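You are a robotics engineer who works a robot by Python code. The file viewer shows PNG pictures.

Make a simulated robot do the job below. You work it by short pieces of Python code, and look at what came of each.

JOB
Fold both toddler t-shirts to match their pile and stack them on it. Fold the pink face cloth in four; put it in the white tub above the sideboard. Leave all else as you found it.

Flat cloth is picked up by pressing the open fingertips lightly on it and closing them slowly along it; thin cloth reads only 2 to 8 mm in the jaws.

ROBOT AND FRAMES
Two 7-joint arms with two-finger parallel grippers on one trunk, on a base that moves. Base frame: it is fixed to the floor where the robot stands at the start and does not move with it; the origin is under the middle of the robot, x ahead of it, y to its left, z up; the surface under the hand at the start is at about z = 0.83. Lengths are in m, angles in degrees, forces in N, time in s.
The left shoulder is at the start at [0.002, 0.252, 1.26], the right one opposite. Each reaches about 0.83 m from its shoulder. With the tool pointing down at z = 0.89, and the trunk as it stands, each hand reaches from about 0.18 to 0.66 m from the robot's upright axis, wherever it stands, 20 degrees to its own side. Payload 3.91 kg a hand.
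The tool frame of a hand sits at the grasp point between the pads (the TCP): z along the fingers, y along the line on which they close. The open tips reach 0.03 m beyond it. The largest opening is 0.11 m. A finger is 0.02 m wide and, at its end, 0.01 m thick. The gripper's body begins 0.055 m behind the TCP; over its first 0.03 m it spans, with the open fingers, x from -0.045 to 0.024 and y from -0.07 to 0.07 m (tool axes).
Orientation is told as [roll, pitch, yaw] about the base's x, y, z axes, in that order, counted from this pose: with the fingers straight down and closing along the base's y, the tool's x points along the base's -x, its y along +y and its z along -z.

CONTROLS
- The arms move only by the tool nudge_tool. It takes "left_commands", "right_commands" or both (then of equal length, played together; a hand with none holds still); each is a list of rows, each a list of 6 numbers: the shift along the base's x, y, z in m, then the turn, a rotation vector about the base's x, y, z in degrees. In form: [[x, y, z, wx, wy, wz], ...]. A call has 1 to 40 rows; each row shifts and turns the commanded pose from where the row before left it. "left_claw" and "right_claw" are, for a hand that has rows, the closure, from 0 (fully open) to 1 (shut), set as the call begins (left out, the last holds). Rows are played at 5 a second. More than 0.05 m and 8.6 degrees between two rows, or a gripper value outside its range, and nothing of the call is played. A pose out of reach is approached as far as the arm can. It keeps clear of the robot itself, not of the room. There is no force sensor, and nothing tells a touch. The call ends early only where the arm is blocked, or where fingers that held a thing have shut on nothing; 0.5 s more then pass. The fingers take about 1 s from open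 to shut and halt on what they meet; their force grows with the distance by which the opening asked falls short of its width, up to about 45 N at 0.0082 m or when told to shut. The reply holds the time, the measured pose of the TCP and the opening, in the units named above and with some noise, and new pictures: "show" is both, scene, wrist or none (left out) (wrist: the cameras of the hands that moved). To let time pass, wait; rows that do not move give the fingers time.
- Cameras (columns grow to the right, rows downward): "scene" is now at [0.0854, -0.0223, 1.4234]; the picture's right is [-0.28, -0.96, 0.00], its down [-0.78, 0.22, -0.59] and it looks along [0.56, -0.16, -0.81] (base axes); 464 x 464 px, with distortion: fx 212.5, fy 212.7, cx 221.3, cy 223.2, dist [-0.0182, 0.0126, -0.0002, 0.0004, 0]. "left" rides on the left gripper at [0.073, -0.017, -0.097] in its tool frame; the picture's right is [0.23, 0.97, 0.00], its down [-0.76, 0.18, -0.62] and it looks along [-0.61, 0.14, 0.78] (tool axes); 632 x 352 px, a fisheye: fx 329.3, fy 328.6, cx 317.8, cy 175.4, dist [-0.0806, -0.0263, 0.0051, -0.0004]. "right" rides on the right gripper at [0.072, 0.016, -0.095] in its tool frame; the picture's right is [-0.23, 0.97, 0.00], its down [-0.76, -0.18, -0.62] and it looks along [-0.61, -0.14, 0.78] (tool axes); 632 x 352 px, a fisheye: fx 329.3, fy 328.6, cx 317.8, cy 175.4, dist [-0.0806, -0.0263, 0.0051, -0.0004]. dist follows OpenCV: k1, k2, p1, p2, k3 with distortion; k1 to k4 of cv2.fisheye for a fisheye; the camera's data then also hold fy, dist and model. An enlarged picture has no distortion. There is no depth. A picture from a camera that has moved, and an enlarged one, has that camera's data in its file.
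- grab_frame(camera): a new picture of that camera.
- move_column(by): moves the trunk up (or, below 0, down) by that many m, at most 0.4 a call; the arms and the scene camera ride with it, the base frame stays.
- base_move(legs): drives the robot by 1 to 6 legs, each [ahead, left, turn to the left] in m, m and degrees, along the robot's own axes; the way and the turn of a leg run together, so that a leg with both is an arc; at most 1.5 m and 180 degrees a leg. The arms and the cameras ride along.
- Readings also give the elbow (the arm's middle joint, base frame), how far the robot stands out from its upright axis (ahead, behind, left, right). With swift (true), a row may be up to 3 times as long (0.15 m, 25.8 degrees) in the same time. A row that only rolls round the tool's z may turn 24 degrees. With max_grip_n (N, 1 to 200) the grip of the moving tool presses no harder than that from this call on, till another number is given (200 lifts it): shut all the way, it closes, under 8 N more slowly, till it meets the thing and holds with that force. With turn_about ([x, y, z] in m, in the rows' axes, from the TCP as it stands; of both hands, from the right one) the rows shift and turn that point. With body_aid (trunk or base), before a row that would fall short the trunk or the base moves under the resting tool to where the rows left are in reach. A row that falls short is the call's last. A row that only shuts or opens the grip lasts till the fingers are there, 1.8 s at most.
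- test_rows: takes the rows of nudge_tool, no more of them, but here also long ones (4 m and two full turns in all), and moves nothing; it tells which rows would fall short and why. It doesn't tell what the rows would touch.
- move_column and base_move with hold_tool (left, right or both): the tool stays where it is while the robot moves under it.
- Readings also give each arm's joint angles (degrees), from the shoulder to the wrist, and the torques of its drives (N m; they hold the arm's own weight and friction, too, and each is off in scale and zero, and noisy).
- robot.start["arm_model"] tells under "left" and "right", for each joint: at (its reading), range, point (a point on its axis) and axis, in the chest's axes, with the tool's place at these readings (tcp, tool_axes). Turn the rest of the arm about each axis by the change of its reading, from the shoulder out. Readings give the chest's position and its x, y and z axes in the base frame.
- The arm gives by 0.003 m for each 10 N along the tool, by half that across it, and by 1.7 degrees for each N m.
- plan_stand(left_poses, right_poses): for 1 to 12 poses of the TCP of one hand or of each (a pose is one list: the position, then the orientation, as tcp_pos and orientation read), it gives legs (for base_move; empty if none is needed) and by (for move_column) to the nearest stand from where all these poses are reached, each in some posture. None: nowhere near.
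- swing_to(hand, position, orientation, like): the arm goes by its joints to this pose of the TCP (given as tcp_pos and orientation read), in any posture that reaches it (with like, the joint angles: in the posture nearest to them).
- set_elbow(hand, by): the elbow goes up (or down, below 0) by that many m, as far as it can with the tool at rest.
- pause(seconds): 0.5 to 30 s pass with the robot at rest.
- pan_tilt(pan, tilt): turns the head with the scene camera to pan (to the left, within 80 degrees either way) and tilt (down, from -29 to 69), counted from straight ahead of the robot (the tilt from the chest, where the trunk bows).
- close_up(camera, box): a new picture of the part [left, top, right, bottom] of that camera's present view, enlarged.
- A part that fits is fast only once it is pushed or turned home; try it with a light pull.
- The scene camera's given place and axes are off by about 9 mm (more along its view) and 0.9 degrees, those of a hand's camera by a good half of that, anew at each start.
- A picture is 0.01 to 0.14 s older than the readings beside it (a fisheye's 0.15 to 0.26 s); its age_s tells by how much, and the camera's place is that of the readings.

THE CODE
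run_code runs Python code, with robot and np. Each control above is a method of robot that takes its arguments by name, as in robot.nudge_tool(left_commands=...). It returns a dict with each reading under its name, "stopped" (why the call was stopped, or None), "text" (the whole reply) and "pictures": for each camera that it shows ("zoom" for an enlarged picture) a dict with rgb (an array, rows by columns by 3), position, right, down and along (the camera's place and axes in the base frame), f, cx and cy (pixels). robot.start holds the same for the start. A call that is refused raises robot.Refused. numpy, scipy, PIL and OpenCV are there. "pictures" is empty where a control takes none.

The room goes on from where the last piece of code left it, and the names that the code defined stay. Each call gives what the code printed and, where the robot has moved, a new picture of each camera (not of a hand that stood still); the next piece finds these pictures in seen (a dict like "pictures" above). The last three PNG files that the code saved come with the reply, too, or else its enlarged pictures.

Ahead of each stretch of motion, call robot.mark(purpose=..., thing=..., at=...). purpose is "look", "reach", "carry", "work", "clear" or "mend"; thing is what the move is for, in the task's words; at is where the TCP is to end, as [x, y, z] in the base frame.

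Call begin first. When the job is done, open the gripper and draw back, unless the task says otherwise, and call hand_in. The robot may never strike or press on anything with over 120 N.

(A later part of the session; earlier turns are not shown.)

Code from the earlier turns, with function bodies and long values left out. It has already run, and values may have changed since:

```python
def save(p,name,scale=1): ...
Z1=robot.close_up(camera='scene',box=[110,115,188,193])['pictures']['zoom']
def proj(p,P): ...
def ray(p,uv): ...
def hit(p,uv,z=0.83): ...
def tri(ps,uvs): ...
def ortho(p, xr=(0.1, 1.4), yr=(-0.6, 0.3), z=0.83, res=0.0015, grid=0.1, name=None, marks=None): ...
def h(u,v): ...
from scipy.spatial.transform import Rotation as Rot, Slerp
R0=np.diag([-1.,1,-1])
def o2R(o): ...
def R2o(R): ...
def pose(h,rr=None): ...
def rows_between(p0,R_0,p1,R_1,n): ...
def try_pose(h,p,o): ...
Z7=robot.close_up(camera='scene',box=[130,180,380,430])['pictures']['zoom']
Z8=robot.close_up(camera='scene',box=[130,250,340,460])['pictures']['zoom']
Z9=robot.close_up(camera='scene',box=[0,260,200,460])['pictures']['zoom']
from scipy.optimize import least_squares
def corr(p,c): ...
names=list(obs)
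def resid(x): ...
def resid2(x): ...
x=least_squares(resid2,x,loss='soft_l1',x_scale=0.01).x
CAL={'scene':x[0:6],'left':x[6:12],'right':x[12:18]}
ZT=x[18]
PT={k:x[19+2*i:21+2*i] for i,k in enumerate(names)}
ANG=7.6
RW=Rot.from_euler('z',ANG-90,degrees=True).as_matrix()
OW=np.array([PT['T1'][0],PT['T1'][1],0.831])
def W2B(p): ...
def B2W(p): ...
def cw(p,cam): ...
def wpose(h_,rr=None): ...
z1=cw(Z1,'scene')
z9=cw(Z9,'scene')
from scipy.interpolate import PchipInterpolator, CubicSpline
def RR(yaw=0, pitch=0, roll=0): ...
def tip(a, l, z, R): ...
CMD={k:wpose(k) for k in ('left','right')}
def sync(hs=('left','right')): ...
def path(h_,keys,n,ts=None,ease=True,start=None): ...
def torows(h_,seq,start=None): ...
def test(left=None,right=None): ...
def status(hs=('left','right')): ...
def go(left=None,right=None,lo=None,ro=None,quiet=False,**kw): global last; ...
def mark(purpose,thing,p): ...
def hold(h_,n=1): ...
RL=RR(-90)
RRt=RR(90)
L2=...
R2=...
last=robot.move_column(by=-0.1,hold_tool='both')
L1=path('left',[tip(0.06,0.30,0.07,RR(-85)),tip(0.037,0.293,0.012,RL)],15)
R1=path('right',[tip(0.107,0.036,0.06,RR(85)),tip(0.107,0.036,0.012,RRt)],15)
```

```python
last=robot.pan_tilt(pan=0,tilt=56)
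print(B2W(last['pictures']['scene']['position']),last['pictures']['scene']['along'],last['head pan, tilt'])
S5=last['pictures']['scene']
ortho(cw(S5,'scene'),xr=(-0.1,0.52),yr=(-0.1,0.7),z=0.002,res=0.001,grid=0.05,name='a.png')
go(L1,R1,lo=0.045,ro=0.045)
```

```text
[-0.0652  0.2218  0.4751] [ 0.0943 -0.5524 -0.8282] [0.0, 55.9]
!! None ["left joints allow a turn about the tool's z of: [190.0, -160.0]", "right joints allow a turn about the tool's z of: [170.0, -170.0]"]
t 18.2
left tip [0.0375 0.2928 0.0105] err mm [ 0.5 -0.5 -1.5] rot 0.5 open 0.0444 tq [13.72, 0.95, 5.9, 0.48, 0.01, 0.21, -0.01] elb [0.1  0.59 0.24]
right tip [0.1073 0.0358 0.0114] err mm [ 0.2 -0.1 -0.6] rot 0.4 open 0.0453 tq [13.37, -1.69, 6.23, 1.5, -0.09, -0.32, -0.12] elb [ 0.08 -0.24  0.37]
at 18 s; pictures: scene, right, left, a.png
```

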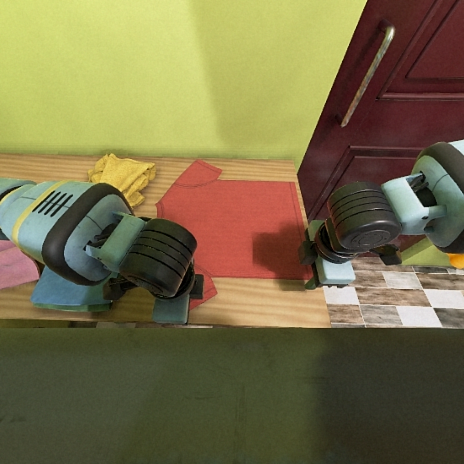

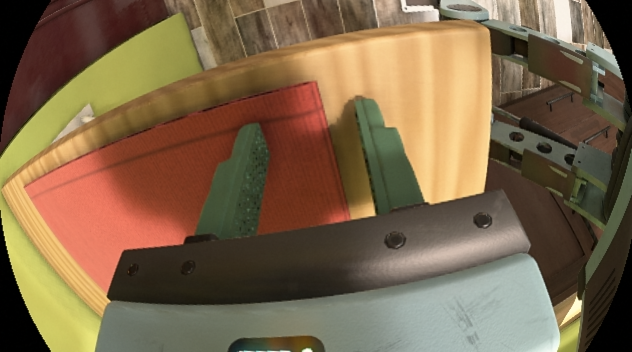

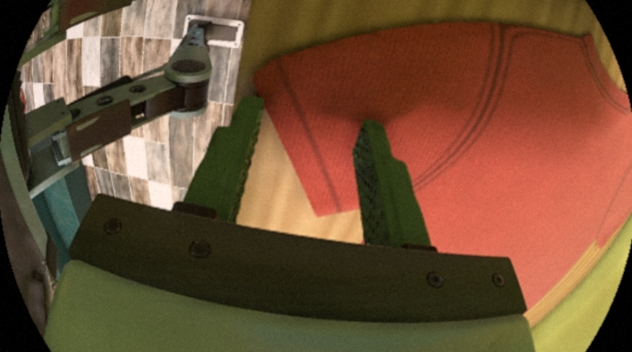

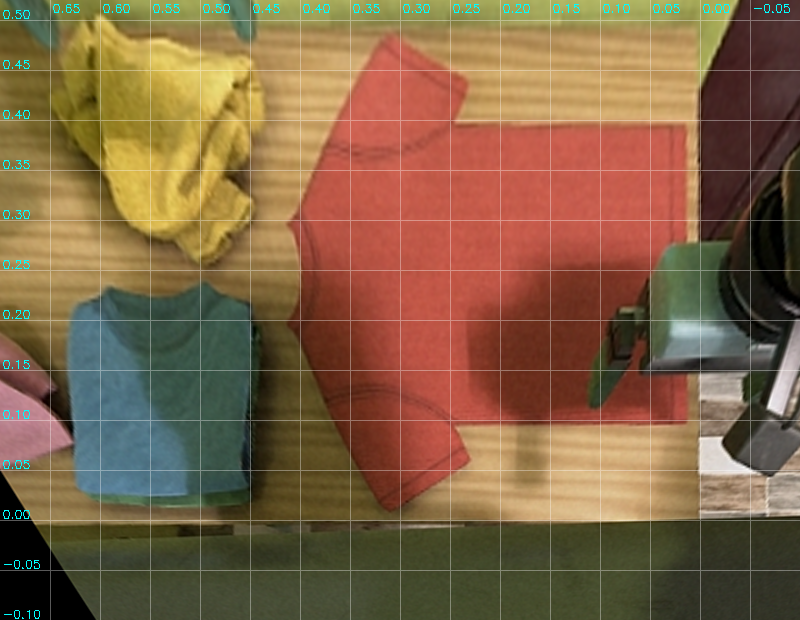

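```python
def dz(h_,d,n=1):
    p,R=CMD[h_];return [(p+np.array([0,0,d*(i+1)/n]),R) for i in range(n)]
go(dz('left',-0.008,2),dz('right',-0.008,2))
go(dz('left',-0.002),dz('right',-0.002))
go(dz('left',-0.002),dz('right',-0.002))
```

```text
!! None ["left joints allow a turn about the tool's z of: [190.0, -160.0]", "right joints allow a turn about the tool's z of: [170.0, -170.0]"]
t 18.9
left tip [0.037  0.2926 0.0031] err mm [ 0.  -0.7 -0.9] rot 0.5 open 0.0444 tq [13.33, 0.35, 5.4, 0.13, -0.11, 0.3, 0.05] elb [0.1  0.59 0.24]
right tip [0.107  0.0355 0.0027] err mm [ 0.  -0.4 -1.3] rot 0.3 open 0.0453 tq [14.01, -1.74, 7.02, 1.66, -0.06, -0.35, -0.15] elb [ 0.08 -0.24  0.36]
!! None ["left joints allow a turn about the tool's z of: [200.0, -160.0]", "right joints allow a turn about the tool's z of: [170.0, -170.0]"]
t 19.3
left tip [0.0369 0.2925 0.0024] err mm [-0.2 -0.7  0.4] rot 0.5 open 0.0444 tq [12.68, 0.68, 4.62, 0.04, -0.15, 0.33, 0.0] elb [0.1  0.59 0.24]
right tip [0.1071 0.0356 0.0021] err mm [ 0.  -0.3  0.1] rot 0.4 open 0.0453 tq [12.76, -2.26, 5.43, 1.01, -0.1, -0.21, -0.13] elb [ 0.08 -0.24  0.36]
!! None ["left joints allow a turn about the tool's z of: [200.0, -160.0]", "right joints allow a turn about the tool's z of: [170.0, -170.0]"]
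t 19.7
left tip [0.0369 0.2925 0.0022] err mm [-0.2 -0.7  2.2] rot 0.5 open 0.0444 tq [10.4, 0.22, 3.31, -0.15, -0.26, 0.55, -0.03] elb [0.1  0.59 0.23]
right tip [0.1072 0.0356 0.0018] err mm [ 0.  -0.3  1.8] rot 0.5 open 0.0453 tq [11.46, -3.06, 5.16, 0.83, -0.04, -0.04, -0.15] elb [ 0.08 -0.24  0.36]
at 20 s; pictures: scene, right, left
```

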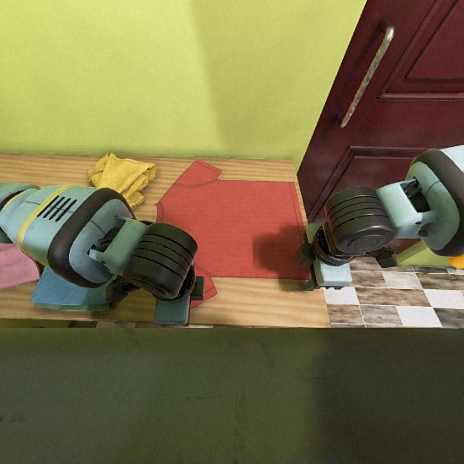

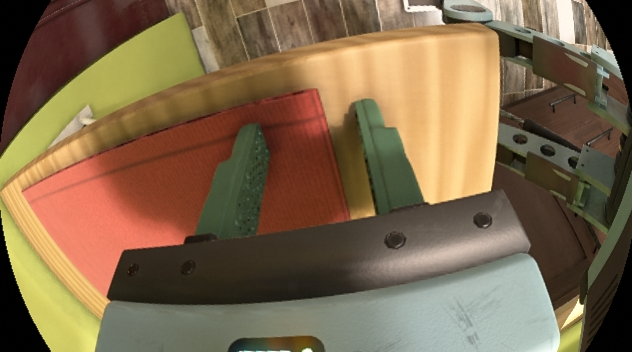

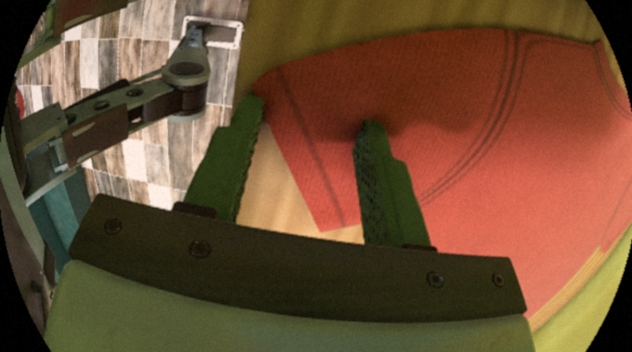

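```python
import re
def go(left=None,right=None,lo=None,ro=None,quiet=False,**kw):
    global last
    if left and right:
        n=max(len(left),len(right));left=left+[left[-1]]*(n-len(left));right=right+[right[-1]]*(n-len(right))
    if left: kw['left_commands']=torows('left',left)
    if right: kw['right_commands']=torows('right',right)
    if lo is not None: kw['left_claw']=float(np.clip(1-lo/0.11,0,1))
    if ro is not None: kw['right_claw']=float(np.clip(1-ro/0.11,0,1))
    last=robot.nudge_tool(**kw)
    if left: CMD['left']=left[-1]
    if right: CMD['right']=right[-1]
    extra=[t for t in last['text'].split('\n') if not any(t.startswith(s) for s in ('time','left_','right_','trunk','robot x','stands','chest','head','left joints allow','right joints allow'))]
    if extra or last['stopped']: print('!!',last['stopped'],extra)
    if not quiet: print('t',last['time']);status([k for k,v in (('left',left),('right',right)) if v])
    return last
def wr(cam): return robot.grab_frame(camera=cam)['pictures'][cam]
ims=[]
for o in (0.034,0.023,0.012,0.0):
    go(hold('left'),hold('right'),lo=o,ro=o)
    ims.append(np.hstack([wr('left')['rgb'][20:260,150:470],wr('right')['rgb'][20:260,150:470]]))
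save(np.vstack([np.hstack(ims[:2]),np.hstack(ims[2:])]),'a.png',1.2)
```

```text
t 20.5
left tip [0.0366 0.2922 0.0022] err mm [-0.5 -1.1  2.2] rot 0.6 open 0.0321 tq [11.83, -0.06, 3.43, -0.86, -0.19, 0.38, 0.06] elb [0.1  0.59 0.23]
right tip [0.1083 0.0359 0.0019] err mm [1.1 0.1 1.9] rot 0.6 open 0.0345 tq [11.48, -2.2, 5.01, 2.24, 0.32, -0.23, -0.2] elb [ 0.08 -0.24  0.36]
t 21.3
left tip [0.0371 0.292  0.0022] err mm [ 0.1 -1.2  2.2] rot 0.3 open 0.0222 tq [11.26, 1.79, 3.18, 0.14, -0.1, 0.02, 0.04] elb [0.1  0.59 0.23]
right tip [0.108  0.0364 0.0017] err mm [0.6 0.5 1.7] rot 0.8 open 0.021 tq [11.64, -2.7, 4.57, 1.84, 0.42, -0.28, -0.23] elb [ 0.08 -0.24  0.36]
t 22.2
left tip [0.0371 0.2922 0.0022] err mm [ 0.1 -0.9  2.2] rot 0.2 open 0.0099 tq [11.17, 0.99, 3.19, -0.45, -0.21, 0.32, 0.03] elb [0.1  0.59 0.23]
right tip [0.1081 0.0367 0.0017] err mm [0.8 0.8 1.7] rot 0.7 open 0.0114 tq [11.53, -2.44, 4.65, 2.16, 0.39, -0.25, -0.24] elb [ 0.08 -0.24  0.36]
t 27.4
left tip [0.0373 0.292  0.002 ] err mm [ 0.3 -1.1  2. ] rot 0.2 open 0.0036 tq [10.99, 0.29, 3.53, -0.22, -0.01, 0.3, -0.01] elb [0.1  0.59 0.23]
right tip [0.1077 0.0364 0.0019] err mm [0.5 0.5 1.9] rot 0.5 open 0.003 tq [11.55, -2.38, 4.8, 1.97, 0.14, -0.56, -0.13] elb [ 0.08 -0.24  0.36]
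at 27 s; pictures: scene, right, left, a.png
```

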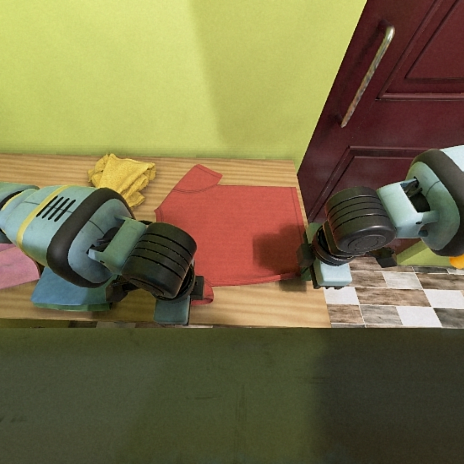

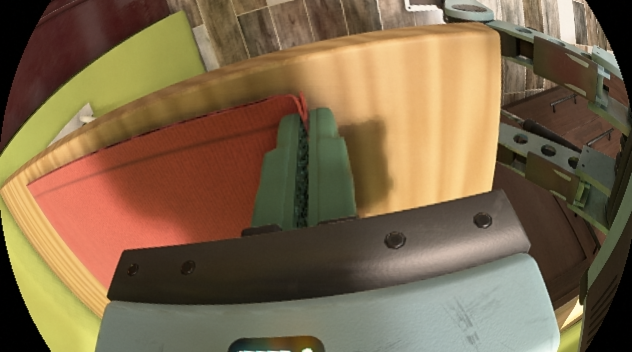

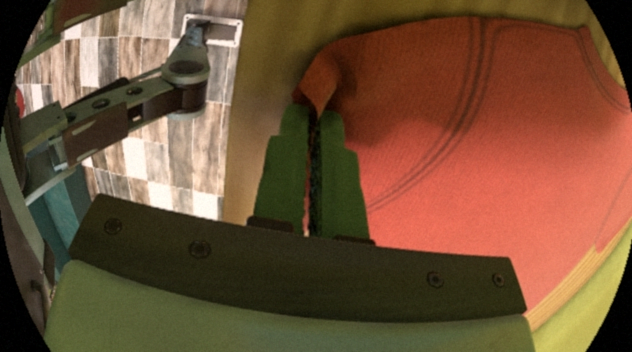

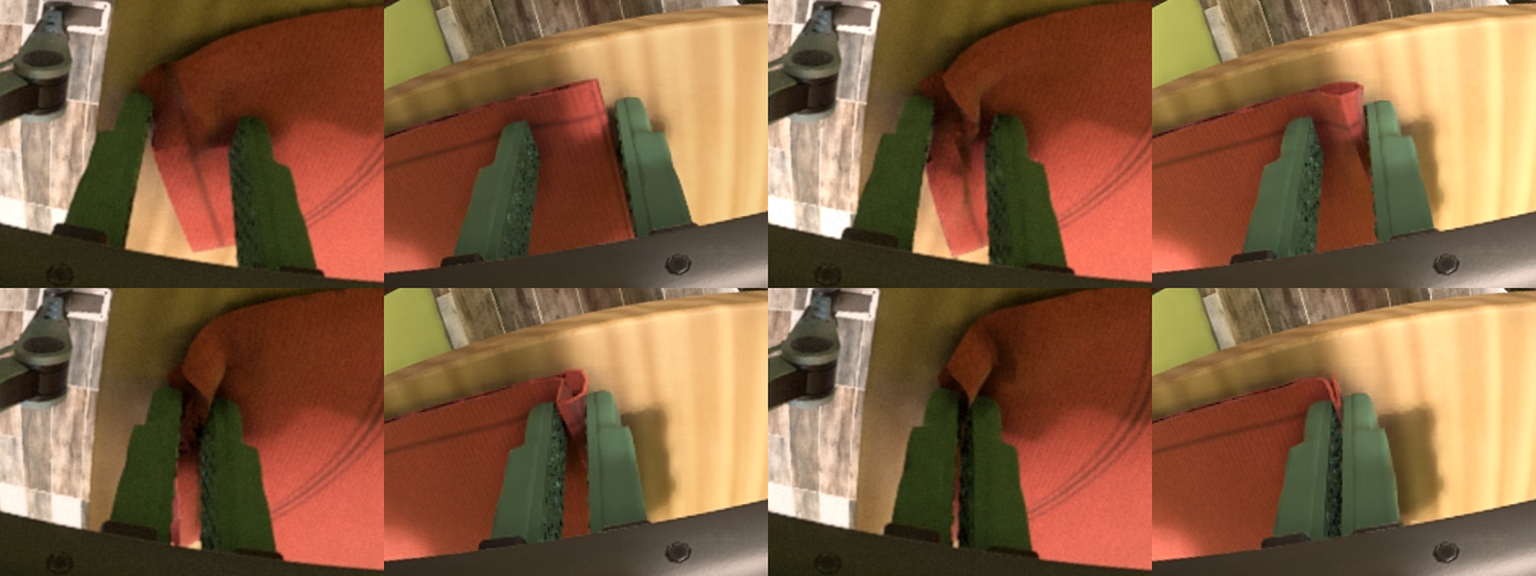

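```python
def top(box=None,name='a.png',xr=(-0.05,0.52),yr=(-0.05,0.68),z=0.003,res=0.0007,marks=None):
    # sharp top-down map from enlarged scene pictures (no motion)
    p=robot.grab_frame(camera='scene')['pictures']['scene'];q=cw(p,'scene')
    c=proj(q,[[a,l,z] for a in xr for l in yr]);c=np.clip(c,0,463)
    lo_,hi=c.min(0),c.max(0);s=max(hi-lo_);m=(lo_+hi)/2;m=np.clip(m,s/2,463-s/2)
    zz=robot.close_up(camera='scene',box=[int(m[0]-s/2),int(m[1]-s/2),int(m[0]+s/2),int(m[1]+s/2)])['pictures']['zoom']
    zz=cw(zz,'scene');ortho(zz,xr=xr,yr=yr,z=z,res=res,grid=0.05,name=name,marks=marks);return zz
mark('work','red toddler t-shirt, near side fold',tip(0.2,0.293,0.02,RL))
go(path('left',[tip(0.022,0.293,0.008,RL),tip(0.004,0.293,0.012,RL)],4),path('right',[tip(0.092,0.036,0.006,RRt),tip(0.074,0.036,0.008,RRt)],4))
top(yr=(-0.05,0.5))
```

```text
t 28.7
left tip [0.0038 0.292  0.0109] err mm [-0.2 -1.1 -1.1] rot 0.1 open 0.0036 tq [12.38, 0.53, 5.4, 0.57, -0.04, 0.21, -0.08] elb [0.1  0.59 0.23]
right tip [0.0739 0.0355 0.007 ] err mm [-0.2 -0.4 -1. ] rot 0.3 open 0.0027 tq [12.92, -2.38, 6.46, 1.67, 0.13, -0.41, -0.25] elb [ 0.08 -0.24  0.36]
at 29 s; pictures: scene, right, left, a.png
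```

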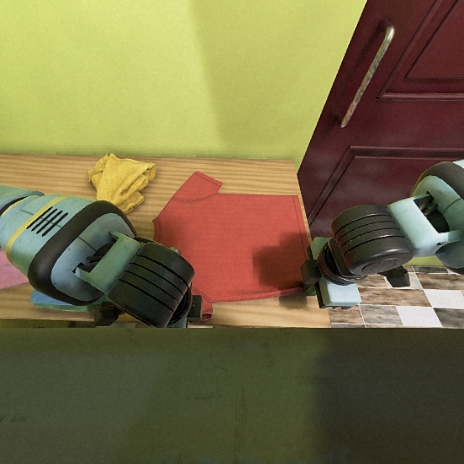

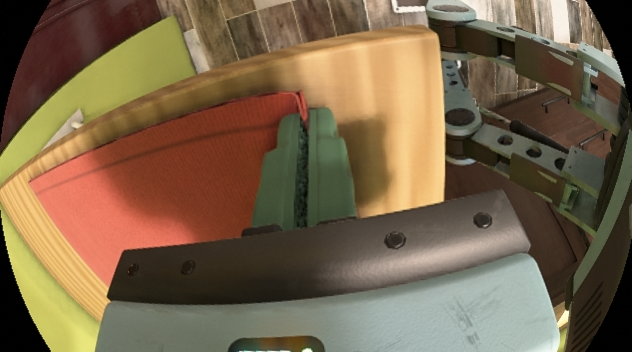

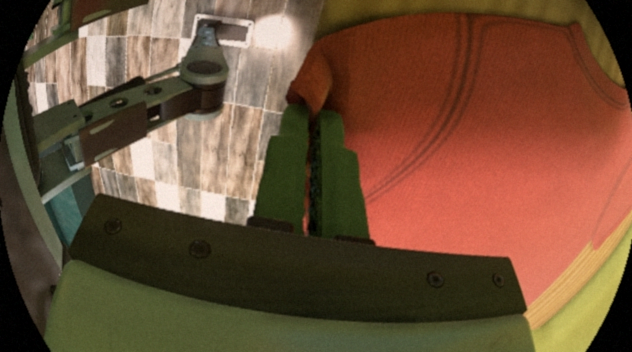

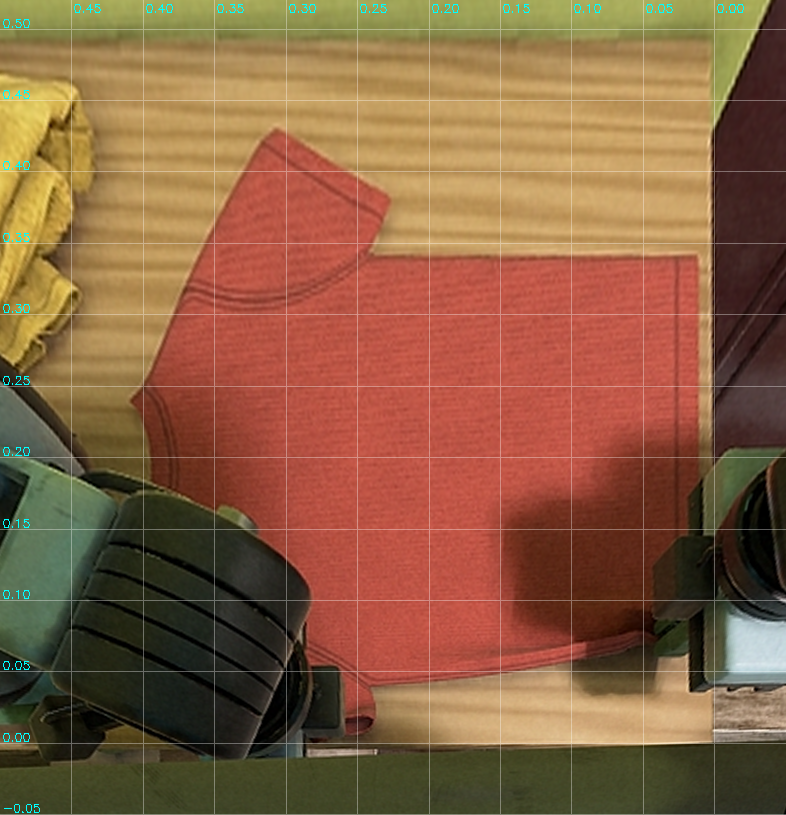

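```python
ts=[1,2,3,4]
L=path('left',[tip(0.035,0.293,0.06,RR(-90,10)),tip(0.108,0.293,0.082,RR(-90,20)),tip(0.175,0.293,0.058,RR(-90,30)),tip(0.207,0.293,0.018,RR(-90,40))],13,ts=ts)
R=path('right',[tip(0.085,0.036,0.024,RR(90,10)),tip(0.108,0.036,0.031,RR(90,20)),tip(0.130,0.036,0.026,RR(90,30)),tip(0.140,0.036,0.016,RR(90,40))],13,ts=ts)
test(L,R)
go(L,R)
zz=top(yr=(-0.05,0.5));save(zz,'b.png',2)
```

```text
max step [(np.float64(0.034), np.float64(3.9)), (np.float64(0.012), np.float64(3.9))] every row is in reach
t 31.7
left tip [0.2068 0.2922 0.0166] err mm [-0.1 -0.9 -1.5] rot 0.4 open 0.0036 tq [21.97, -0.16, 6.16, -0.87, 0.44, -0.43, 0.0] elb [0.13 0.5  0.24]
right tip [0.1395 0.0358 0.015 ] err mm [-0.4 -0.1 -1.1] rot 0.3 open 0.0027 tq [18.61, -1.83, 7.51, 0.57, 0.33, -0.79, -0.12] elb [ 0.12 -0.19  0.32]
at 32 s; pictures: scene, right, left, a.png, b.png
```

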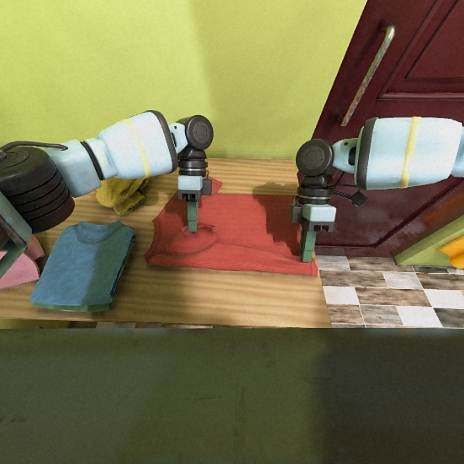

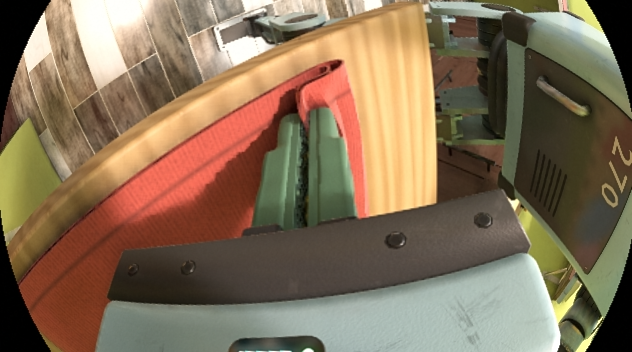

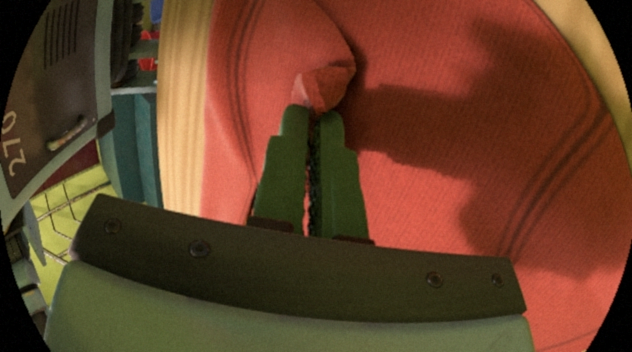

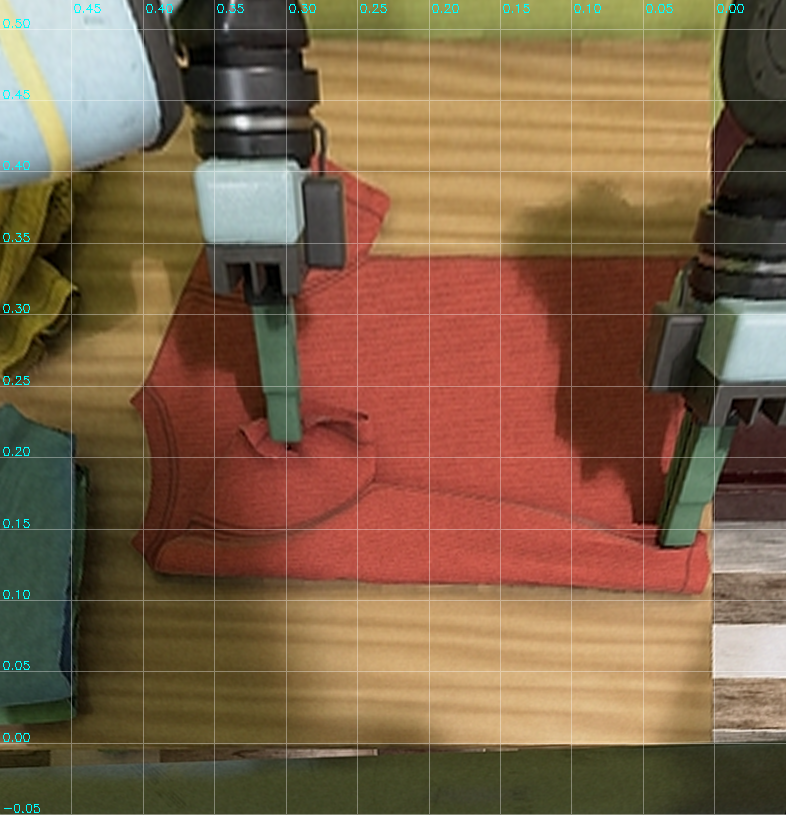

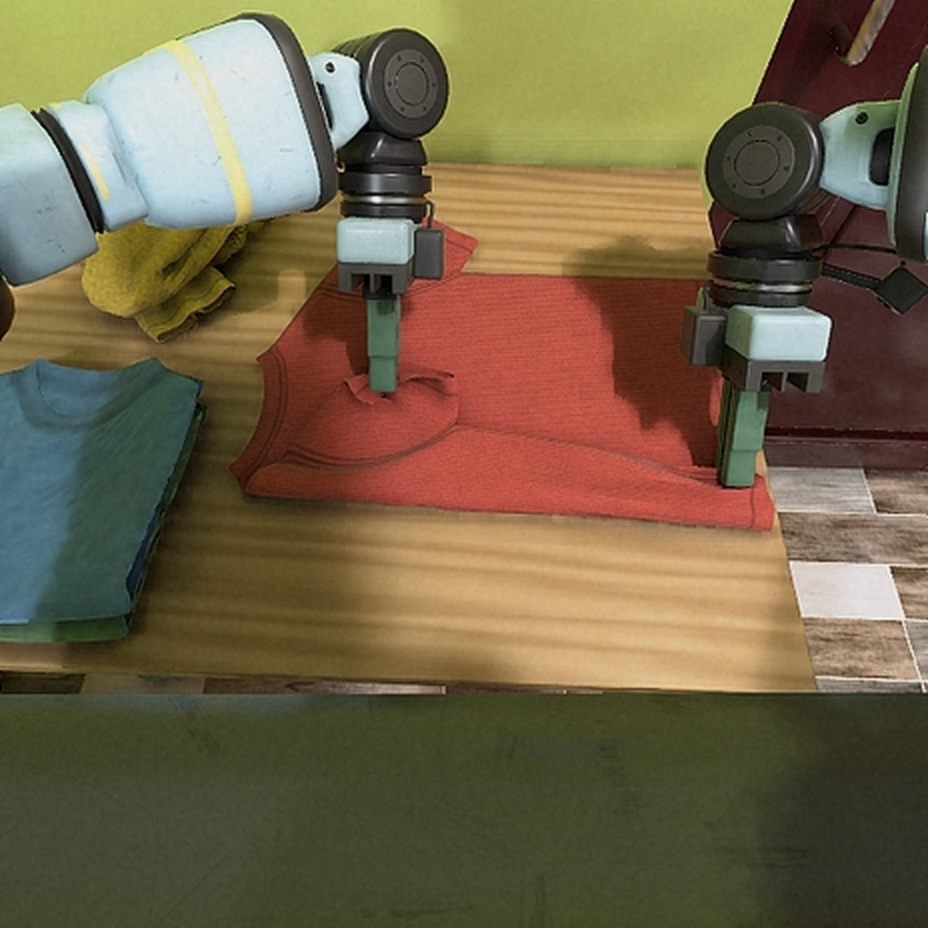

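```python
mark('clear','red toddler t-shirt, near side fold',tip(0.27,0.293,0.06,RL))
L=hold('left')+path('left',[tip(0.225,0.293,0.021,RR(-90,35)),tip(0.245,0.293,0.03,RR(-90,25)),tip(0.275,0.293,0.06,RR(-90,10))],7)
R=hold('right')+path('right',[tip(0.158,0.036,0.020,RR(90,35)),tip(0.178,0.036,0.03,RR(90,25)),tip(0.215,0.036,0.06,RR(90,10))],7)
test(L,R)
go(L,R,lo=0.022,ro=0.022)
zz=top(yr=(-0.05,0.5));save(zz,'b.png',2)
```

```text
max step [(np.float64(0.013), np.float64(5.6)), (np.float64(0.014), np.float64(5.8))] every row is in reach
t 34.1
left tip [0.275  0.2923 0.0589] err mm [ 0.  -0.9 -1.1] rot 0.4 open 0.0216 tq [21.21, -0.16, 6.97, -1.4, 0.1, -0.06, -0.03] elb [0.13 0.54 0.29]
right tip [0.215  0.0363 0.0596] err mm [-0.1  0.3 -0.3] rot 0.2 open 0.0216 tq [17.76, -1.93, 8.36, 0.11, 0.11, -0.47, -0.1] elb [ 0.1  -0.21  0.38]
at 34 s; pictures: scene, right, left, a.png, b.png
```

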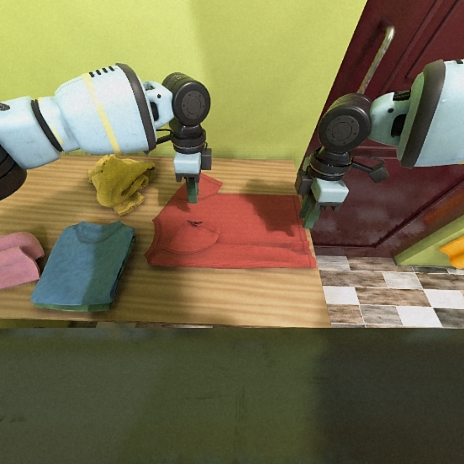

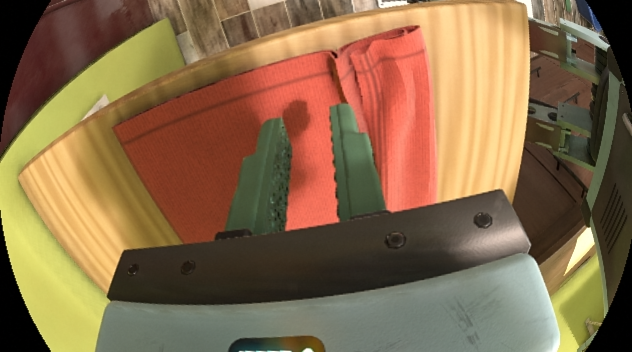

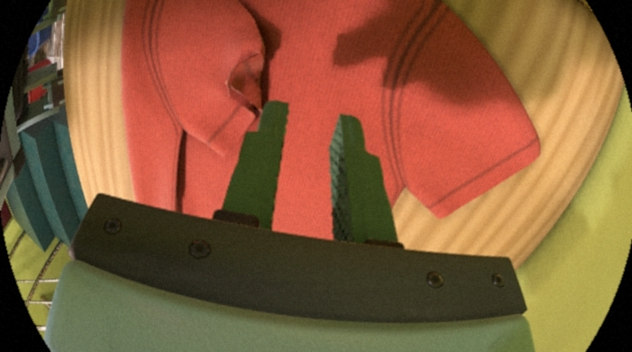

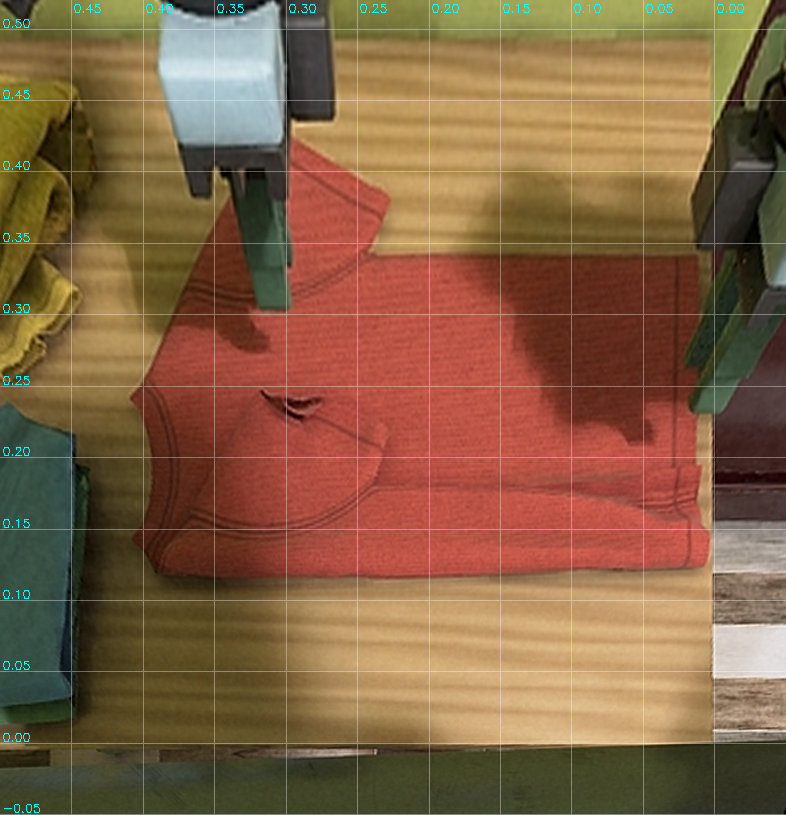

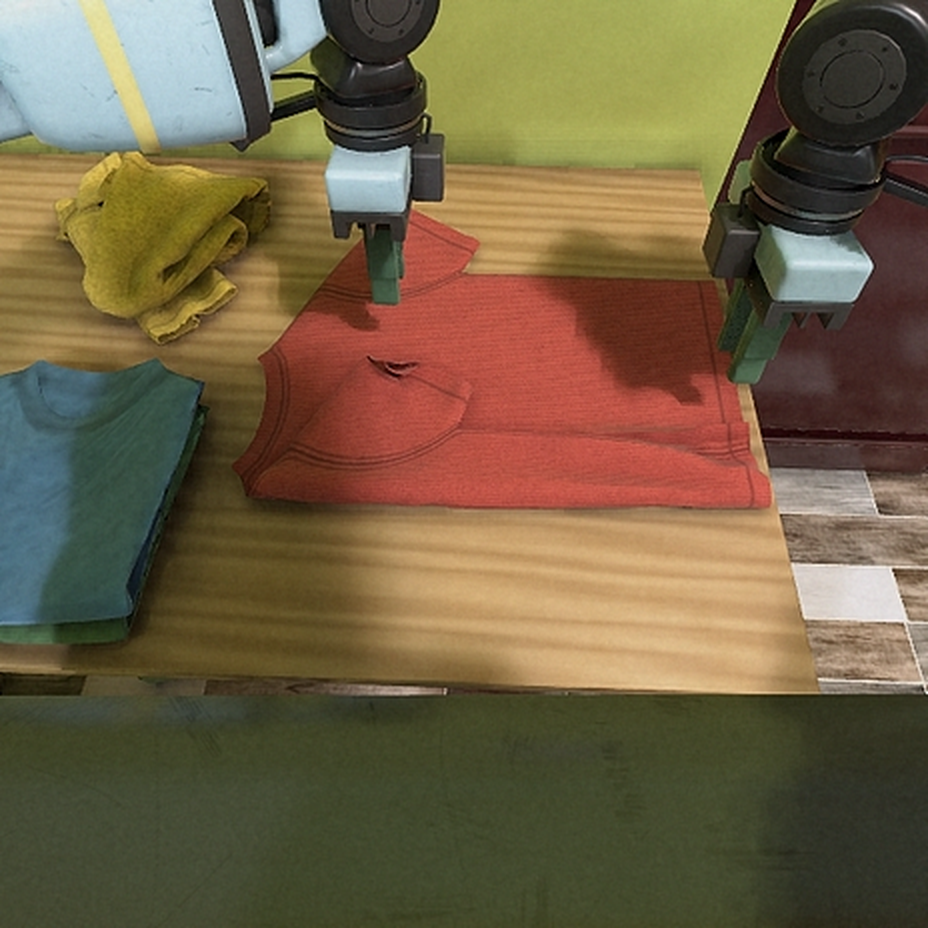

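```python
def zoom(cam,box,name=None,s=2):
    z=robot.close_up(camera=cam,box=[int(b) for b in box])['pictures']['zoom']
    if name: save(z,name,s)
    return cw(z,cam)
def zoomw(P,half=40,name='a.png',cam='scene',s=2):
    q=cw(robot.grab_frame(camera=cam)['pictures'][cam],cam);c=proj(q,P)[0]
    W,H=(464,464) if cam=='scene' else (632,352)
    c=np.clip(c,half,[W-half-1,H-half-1])
    return zoom(cam,[c[0]-half,c[1]-half,c[0]+half,c[1]+half],name,s)
z=zoom('right',[300,5,450,120],'a.png',1.5)
z=zoomw([0.2,0.29,0],40,'b.png')
```

```text
at 34 s; pictures: a.png, b.png
```

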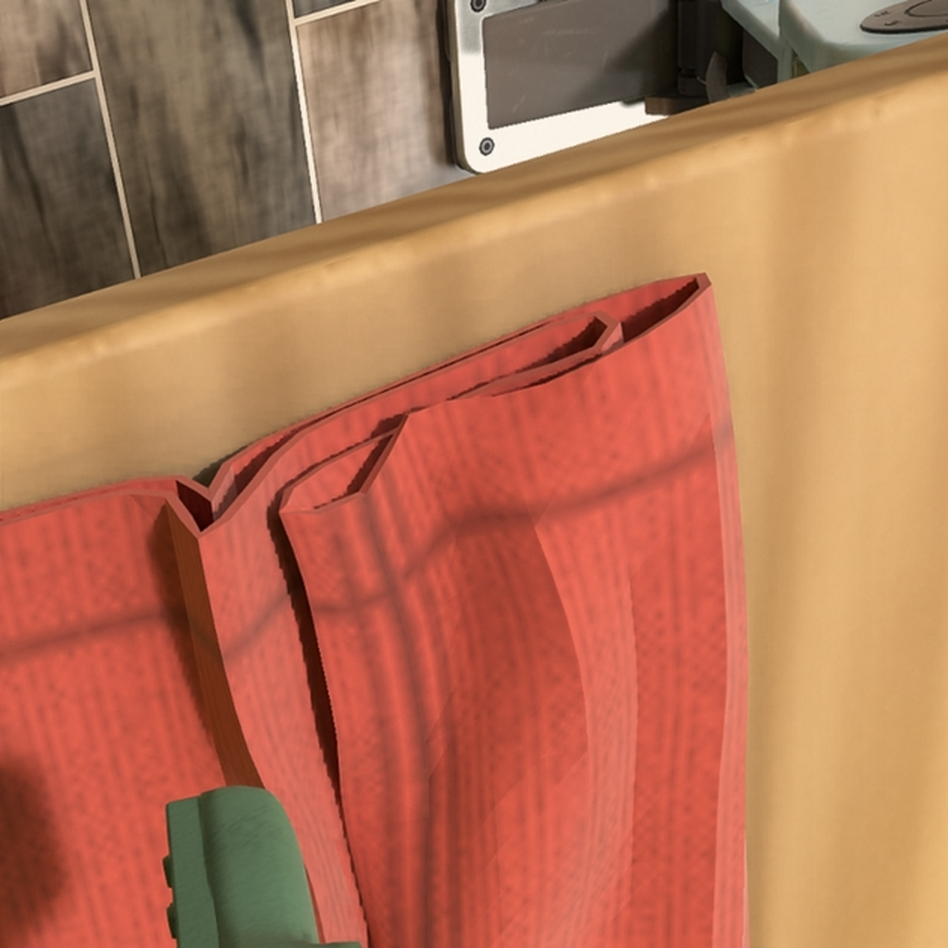

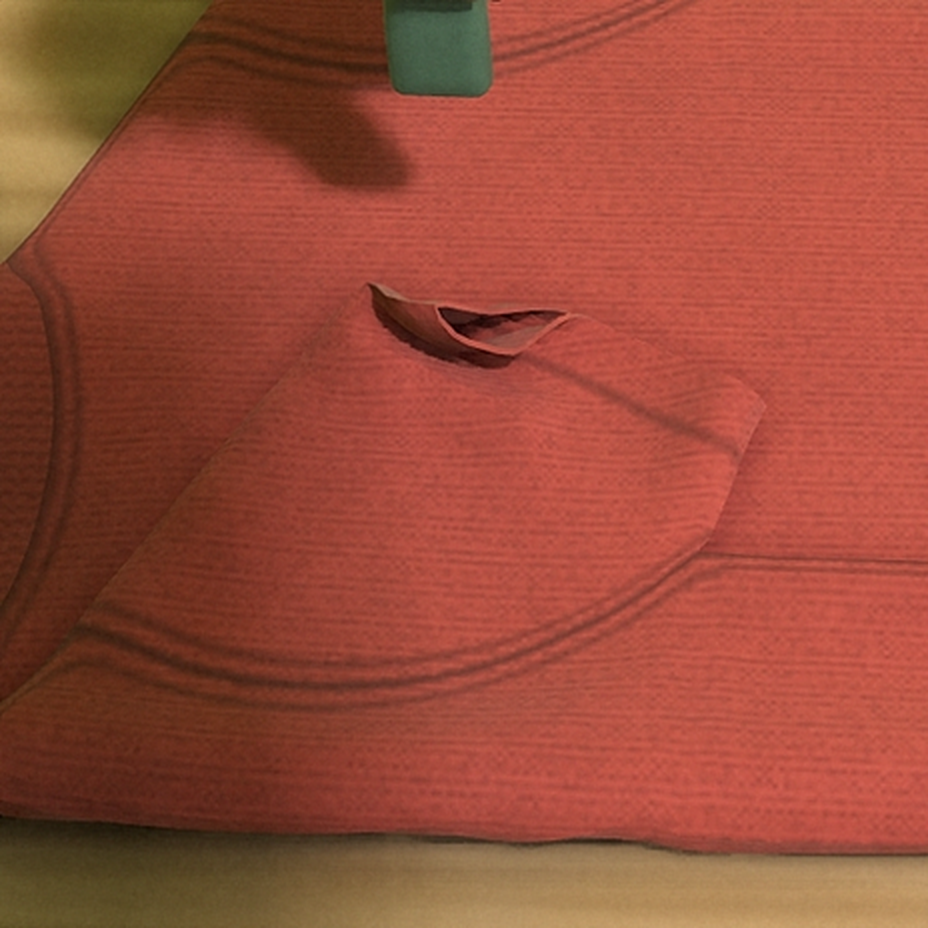

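```python
mark('reach','red toddler t-shirt, far sleeve and hem',tip(0.404,0.291,0.0,RL))
L=path('left',[tip(0.385,0.291,0.04,RR(-90,0)),tip(0.404,0.291,0.006,RL)],8)
R=path('right',[tip(0.315,0.034,0.04,RR(90,0)),tip(0.333,0.034,0.006,RRt)],8)
test(L,R)
go(L,R,lo=0.04,ro=0.04)
go(dz('left',-0.005,2),dz('right',-0.005,2))
```

```text
max step [(np.float64(0.021), np.float64(2.0)), (np.float64(0.019), np.float64(2.0))] every row is in reach
t 36.2
left tip [0.404  0.2902 0.0046] err mm [ 0.1 -0.9 -1.4] rot 0.3 open 0.0396 tq [23.66, 0.26, 2.67, -1.78, -0.19, 0.17, 0.02] elb [0.13 0.42 0.27]
right tip [0.3331 0.0343 0.0056] err mm [ 0.2  0.4 -0.4] rot 0.3 open 0.0396 tq [20.39, -1.14, 7.41, -1.27, -0.1, -0.36, -0.11] elb [ 0.13 -0.16  0.34]
t 37.0
left tip [0.4041 0.2901 0.0029] err mm [ 0.1 -1.   1.9] rot 0.3 open 0.0396 tq [19.73, -1.23, 1.89, -1.66, -0.07, 0.29, 0.03] elb [0.13 0.41 0.27]
right tip [0.3329 0.0342 0.0024] err mm [-0.1  0.3  1.4] rot 0.2 open 0.0396 tq [18.06, -1.93, 6.84, -0.64, 0.06, -0.52, -0.21] elb [ 0.13 -0.16  0.34]
at 37 s; pictures: scene, right, left
```

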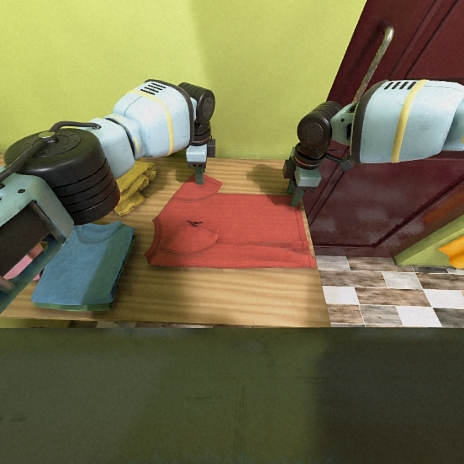

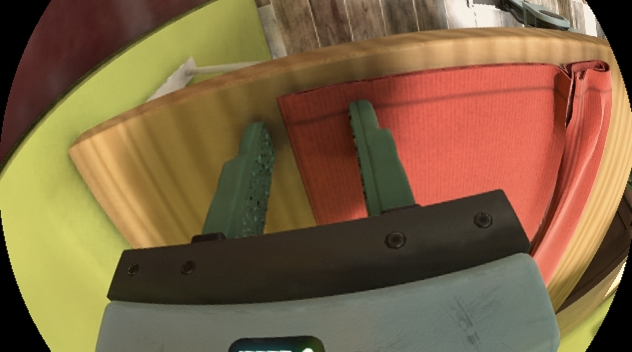

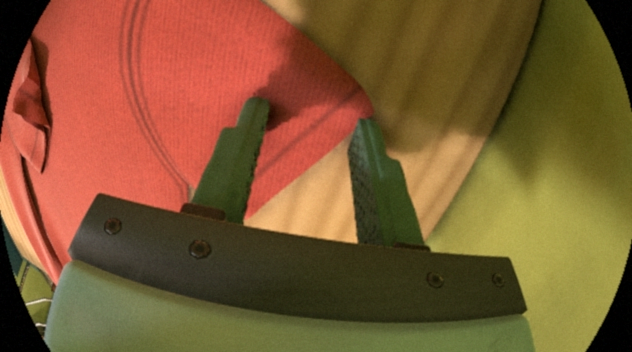

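```python
for o in (0.027,0.015,0.0):
    go(hold('left'),hold('right'),lo=o,ro=o,quiet=o>0)
zz=top(yr=(-0.05,0.5))
```

```text
t 43.8
left tip [0.4039 0.2902 0.003 ] err mm [-0.2 -0.9  2. ] rot 0.3 open 0.0042 tq [19.68, -0.48, 2.15, -0.95, -0.1, 0.21, 0.01] elb [0.13 0.42 0.27]
right tip [0.3328 0.0346 0.0026] err mm [-0.3  0.8  1.6] rot 0.5 open 0.0033 tq [17.89, -1.69, 6.23, -0.85, -0.07, -0.3, -0.15] elb [ 0.13 -0.16  0.34]
at 44 s; pictures: scene, right, left, a.png
```

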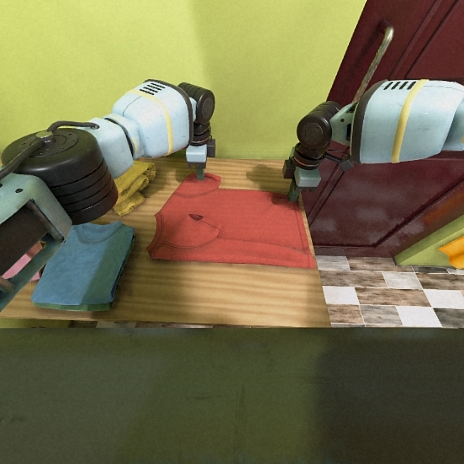

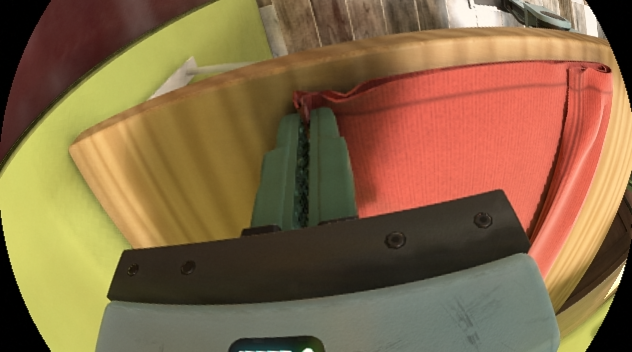

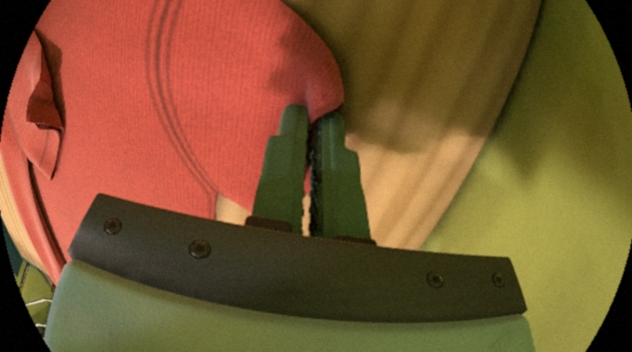

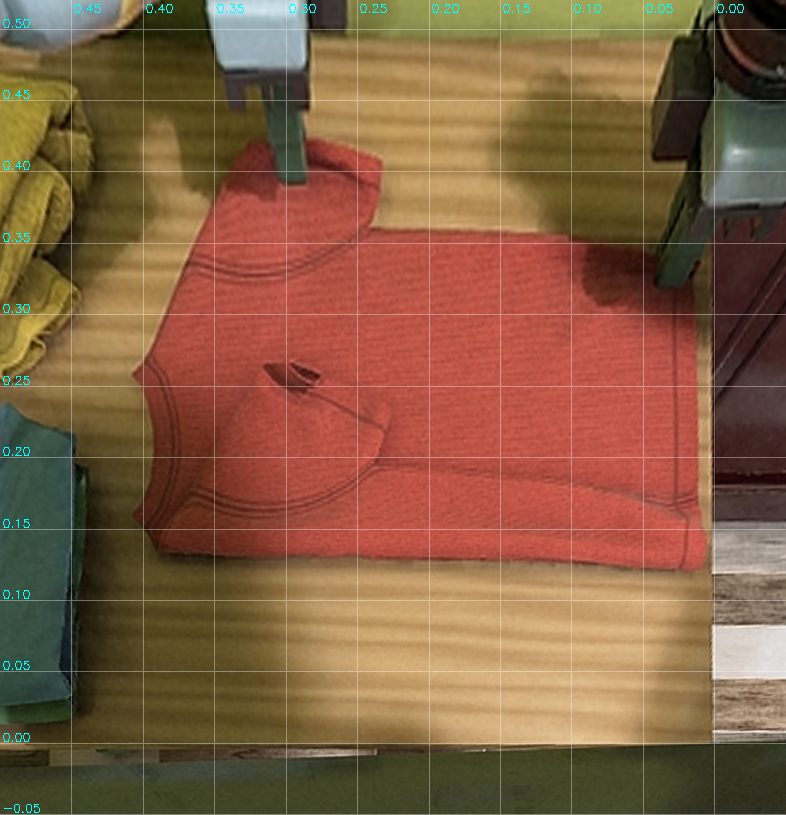

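```python
mark('work','red toddler t-shirt, far side fold',tip(0.208,0.291,0.02,RL))
L=path('left',[tip(0.372,0.291,0.06,RR(-90,-8)),tip(0.300,0.291,0.083,RR(-90,-16)),tip(0.238,0.291,0.058,RR(-90,-24)),tip(0.206,0.291,0.022,RR(-90,-28))],13,ts=ts)
R=path('right',[tip(0.319,0.035,0.028,RR(90,-8)),tip(0.289,0.035,0.039,RR(90,-16)),tip(0.262,0.035,0.031,RR(90,-24)),tip(0.249,0.035,0.018,RR(90,-28))],13,ts=ts)
test(L,R)
go(L,R)
zz=top(yr=(-0.05,0.5))
```

```text
max step [(np.float64(0.033), np.float64(3.1)), (np.float64(0.015), np.float64(3.1))] every row is in reach
t 46.9
left tip [0.2055 0.2904 0.0211] err mm [-0.5 -0.8 -0.9] rot 0.4 open 0.0042 tq [16.14, 0.73, 7.16, -0.06, -0.61, 0.11, -0.05] elb [0.11 0.59 0.29]
right tip [0.2489 0.0353 0.0171] err mm [-0.1  0.3 -0.9] rot 0.1 open 0.003 tq [15.78, -1.27, 7.7, 1.05, -0.48, -0.53, -0.21] elb [ 0.09 -0.23  0.35]
at 47 s; pictures: scene, right, left, a.png
```

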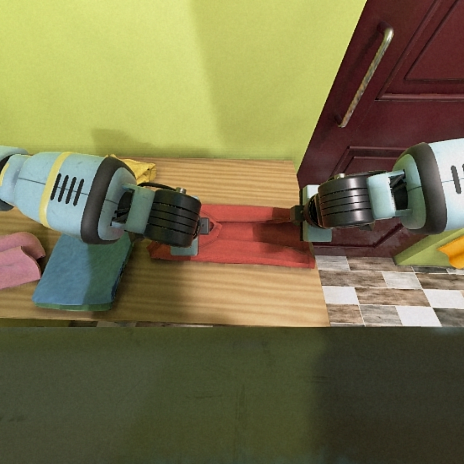

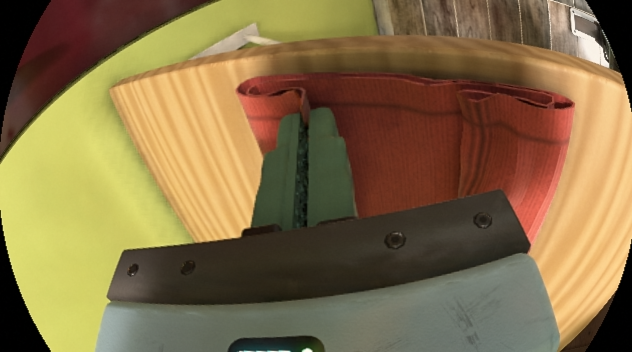

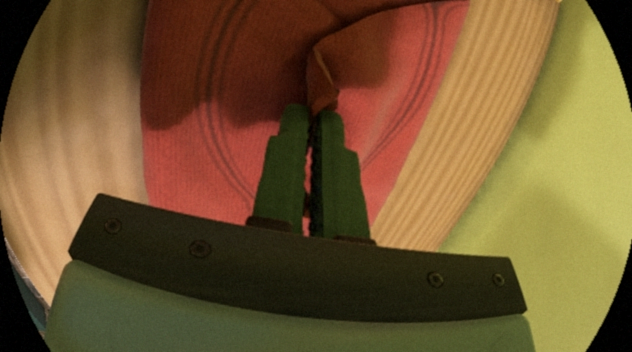

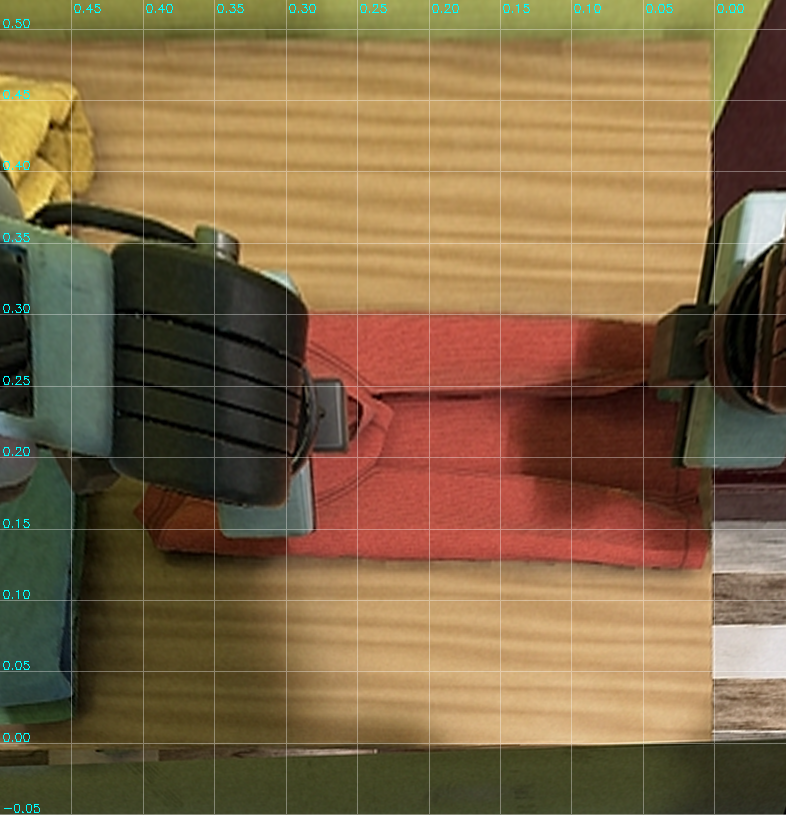

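```python
mark('clear','red toddler t-shirt, far side fold',tip(0.15,0.291,0.06,RL))
L=path('left',[tip(0.198,0.291,0.020,RR(-90,-16)),tip(0.180,0.291,0.018,RR(-90,-6)),tip(0.160,0.291,0.020,RR(-90,0)),tip(0.148,0.291,0.06,RR(-90,0))],10,ts=[1.5,2.5,3.5,5])
R=path('right',[tip(0.243,0.035,0.016,RR(90,-16)),tip(0.228,0.035,0.013,RR(90,-6)),tip(0.210,0.035,0.015,RR(90,0)),tip(0.20,0.035,0.06,RR(90,0))],10,ts=[1.5,2.5,3.5,5])
test(L,R)
go(L,R,lo=0.018,ro=0.018)
zz=top(yr=(-0.05,0.5))
```

```text
max step [(np.float64(0.015), np.float64(6.2)), (np.float64(0.017), np.float64(6.2))] every row is in reach
t 49.5
left tip [0.1483 0.2905 0.0592] err mm [ 0.2 -0.5 -0.8] rot 0.3 open 0.0183 tq [17.12, 0.46, 7.14, -0.8, 0.04, 0.07, 0.05] elb [0.11 0.6  0.31]
right tip [0.2001 0.0352 0.0598] err mm [ 0.2  0.3 -0.2] rot 0.4 open 0.018 tq [15.62, -2.82, 8.13, 0.06, -0.1, -0.35, -0.1] elb [ 0.08 -0.23  0.39]
at 49 s; pictures: scene, right, left, a.png
```

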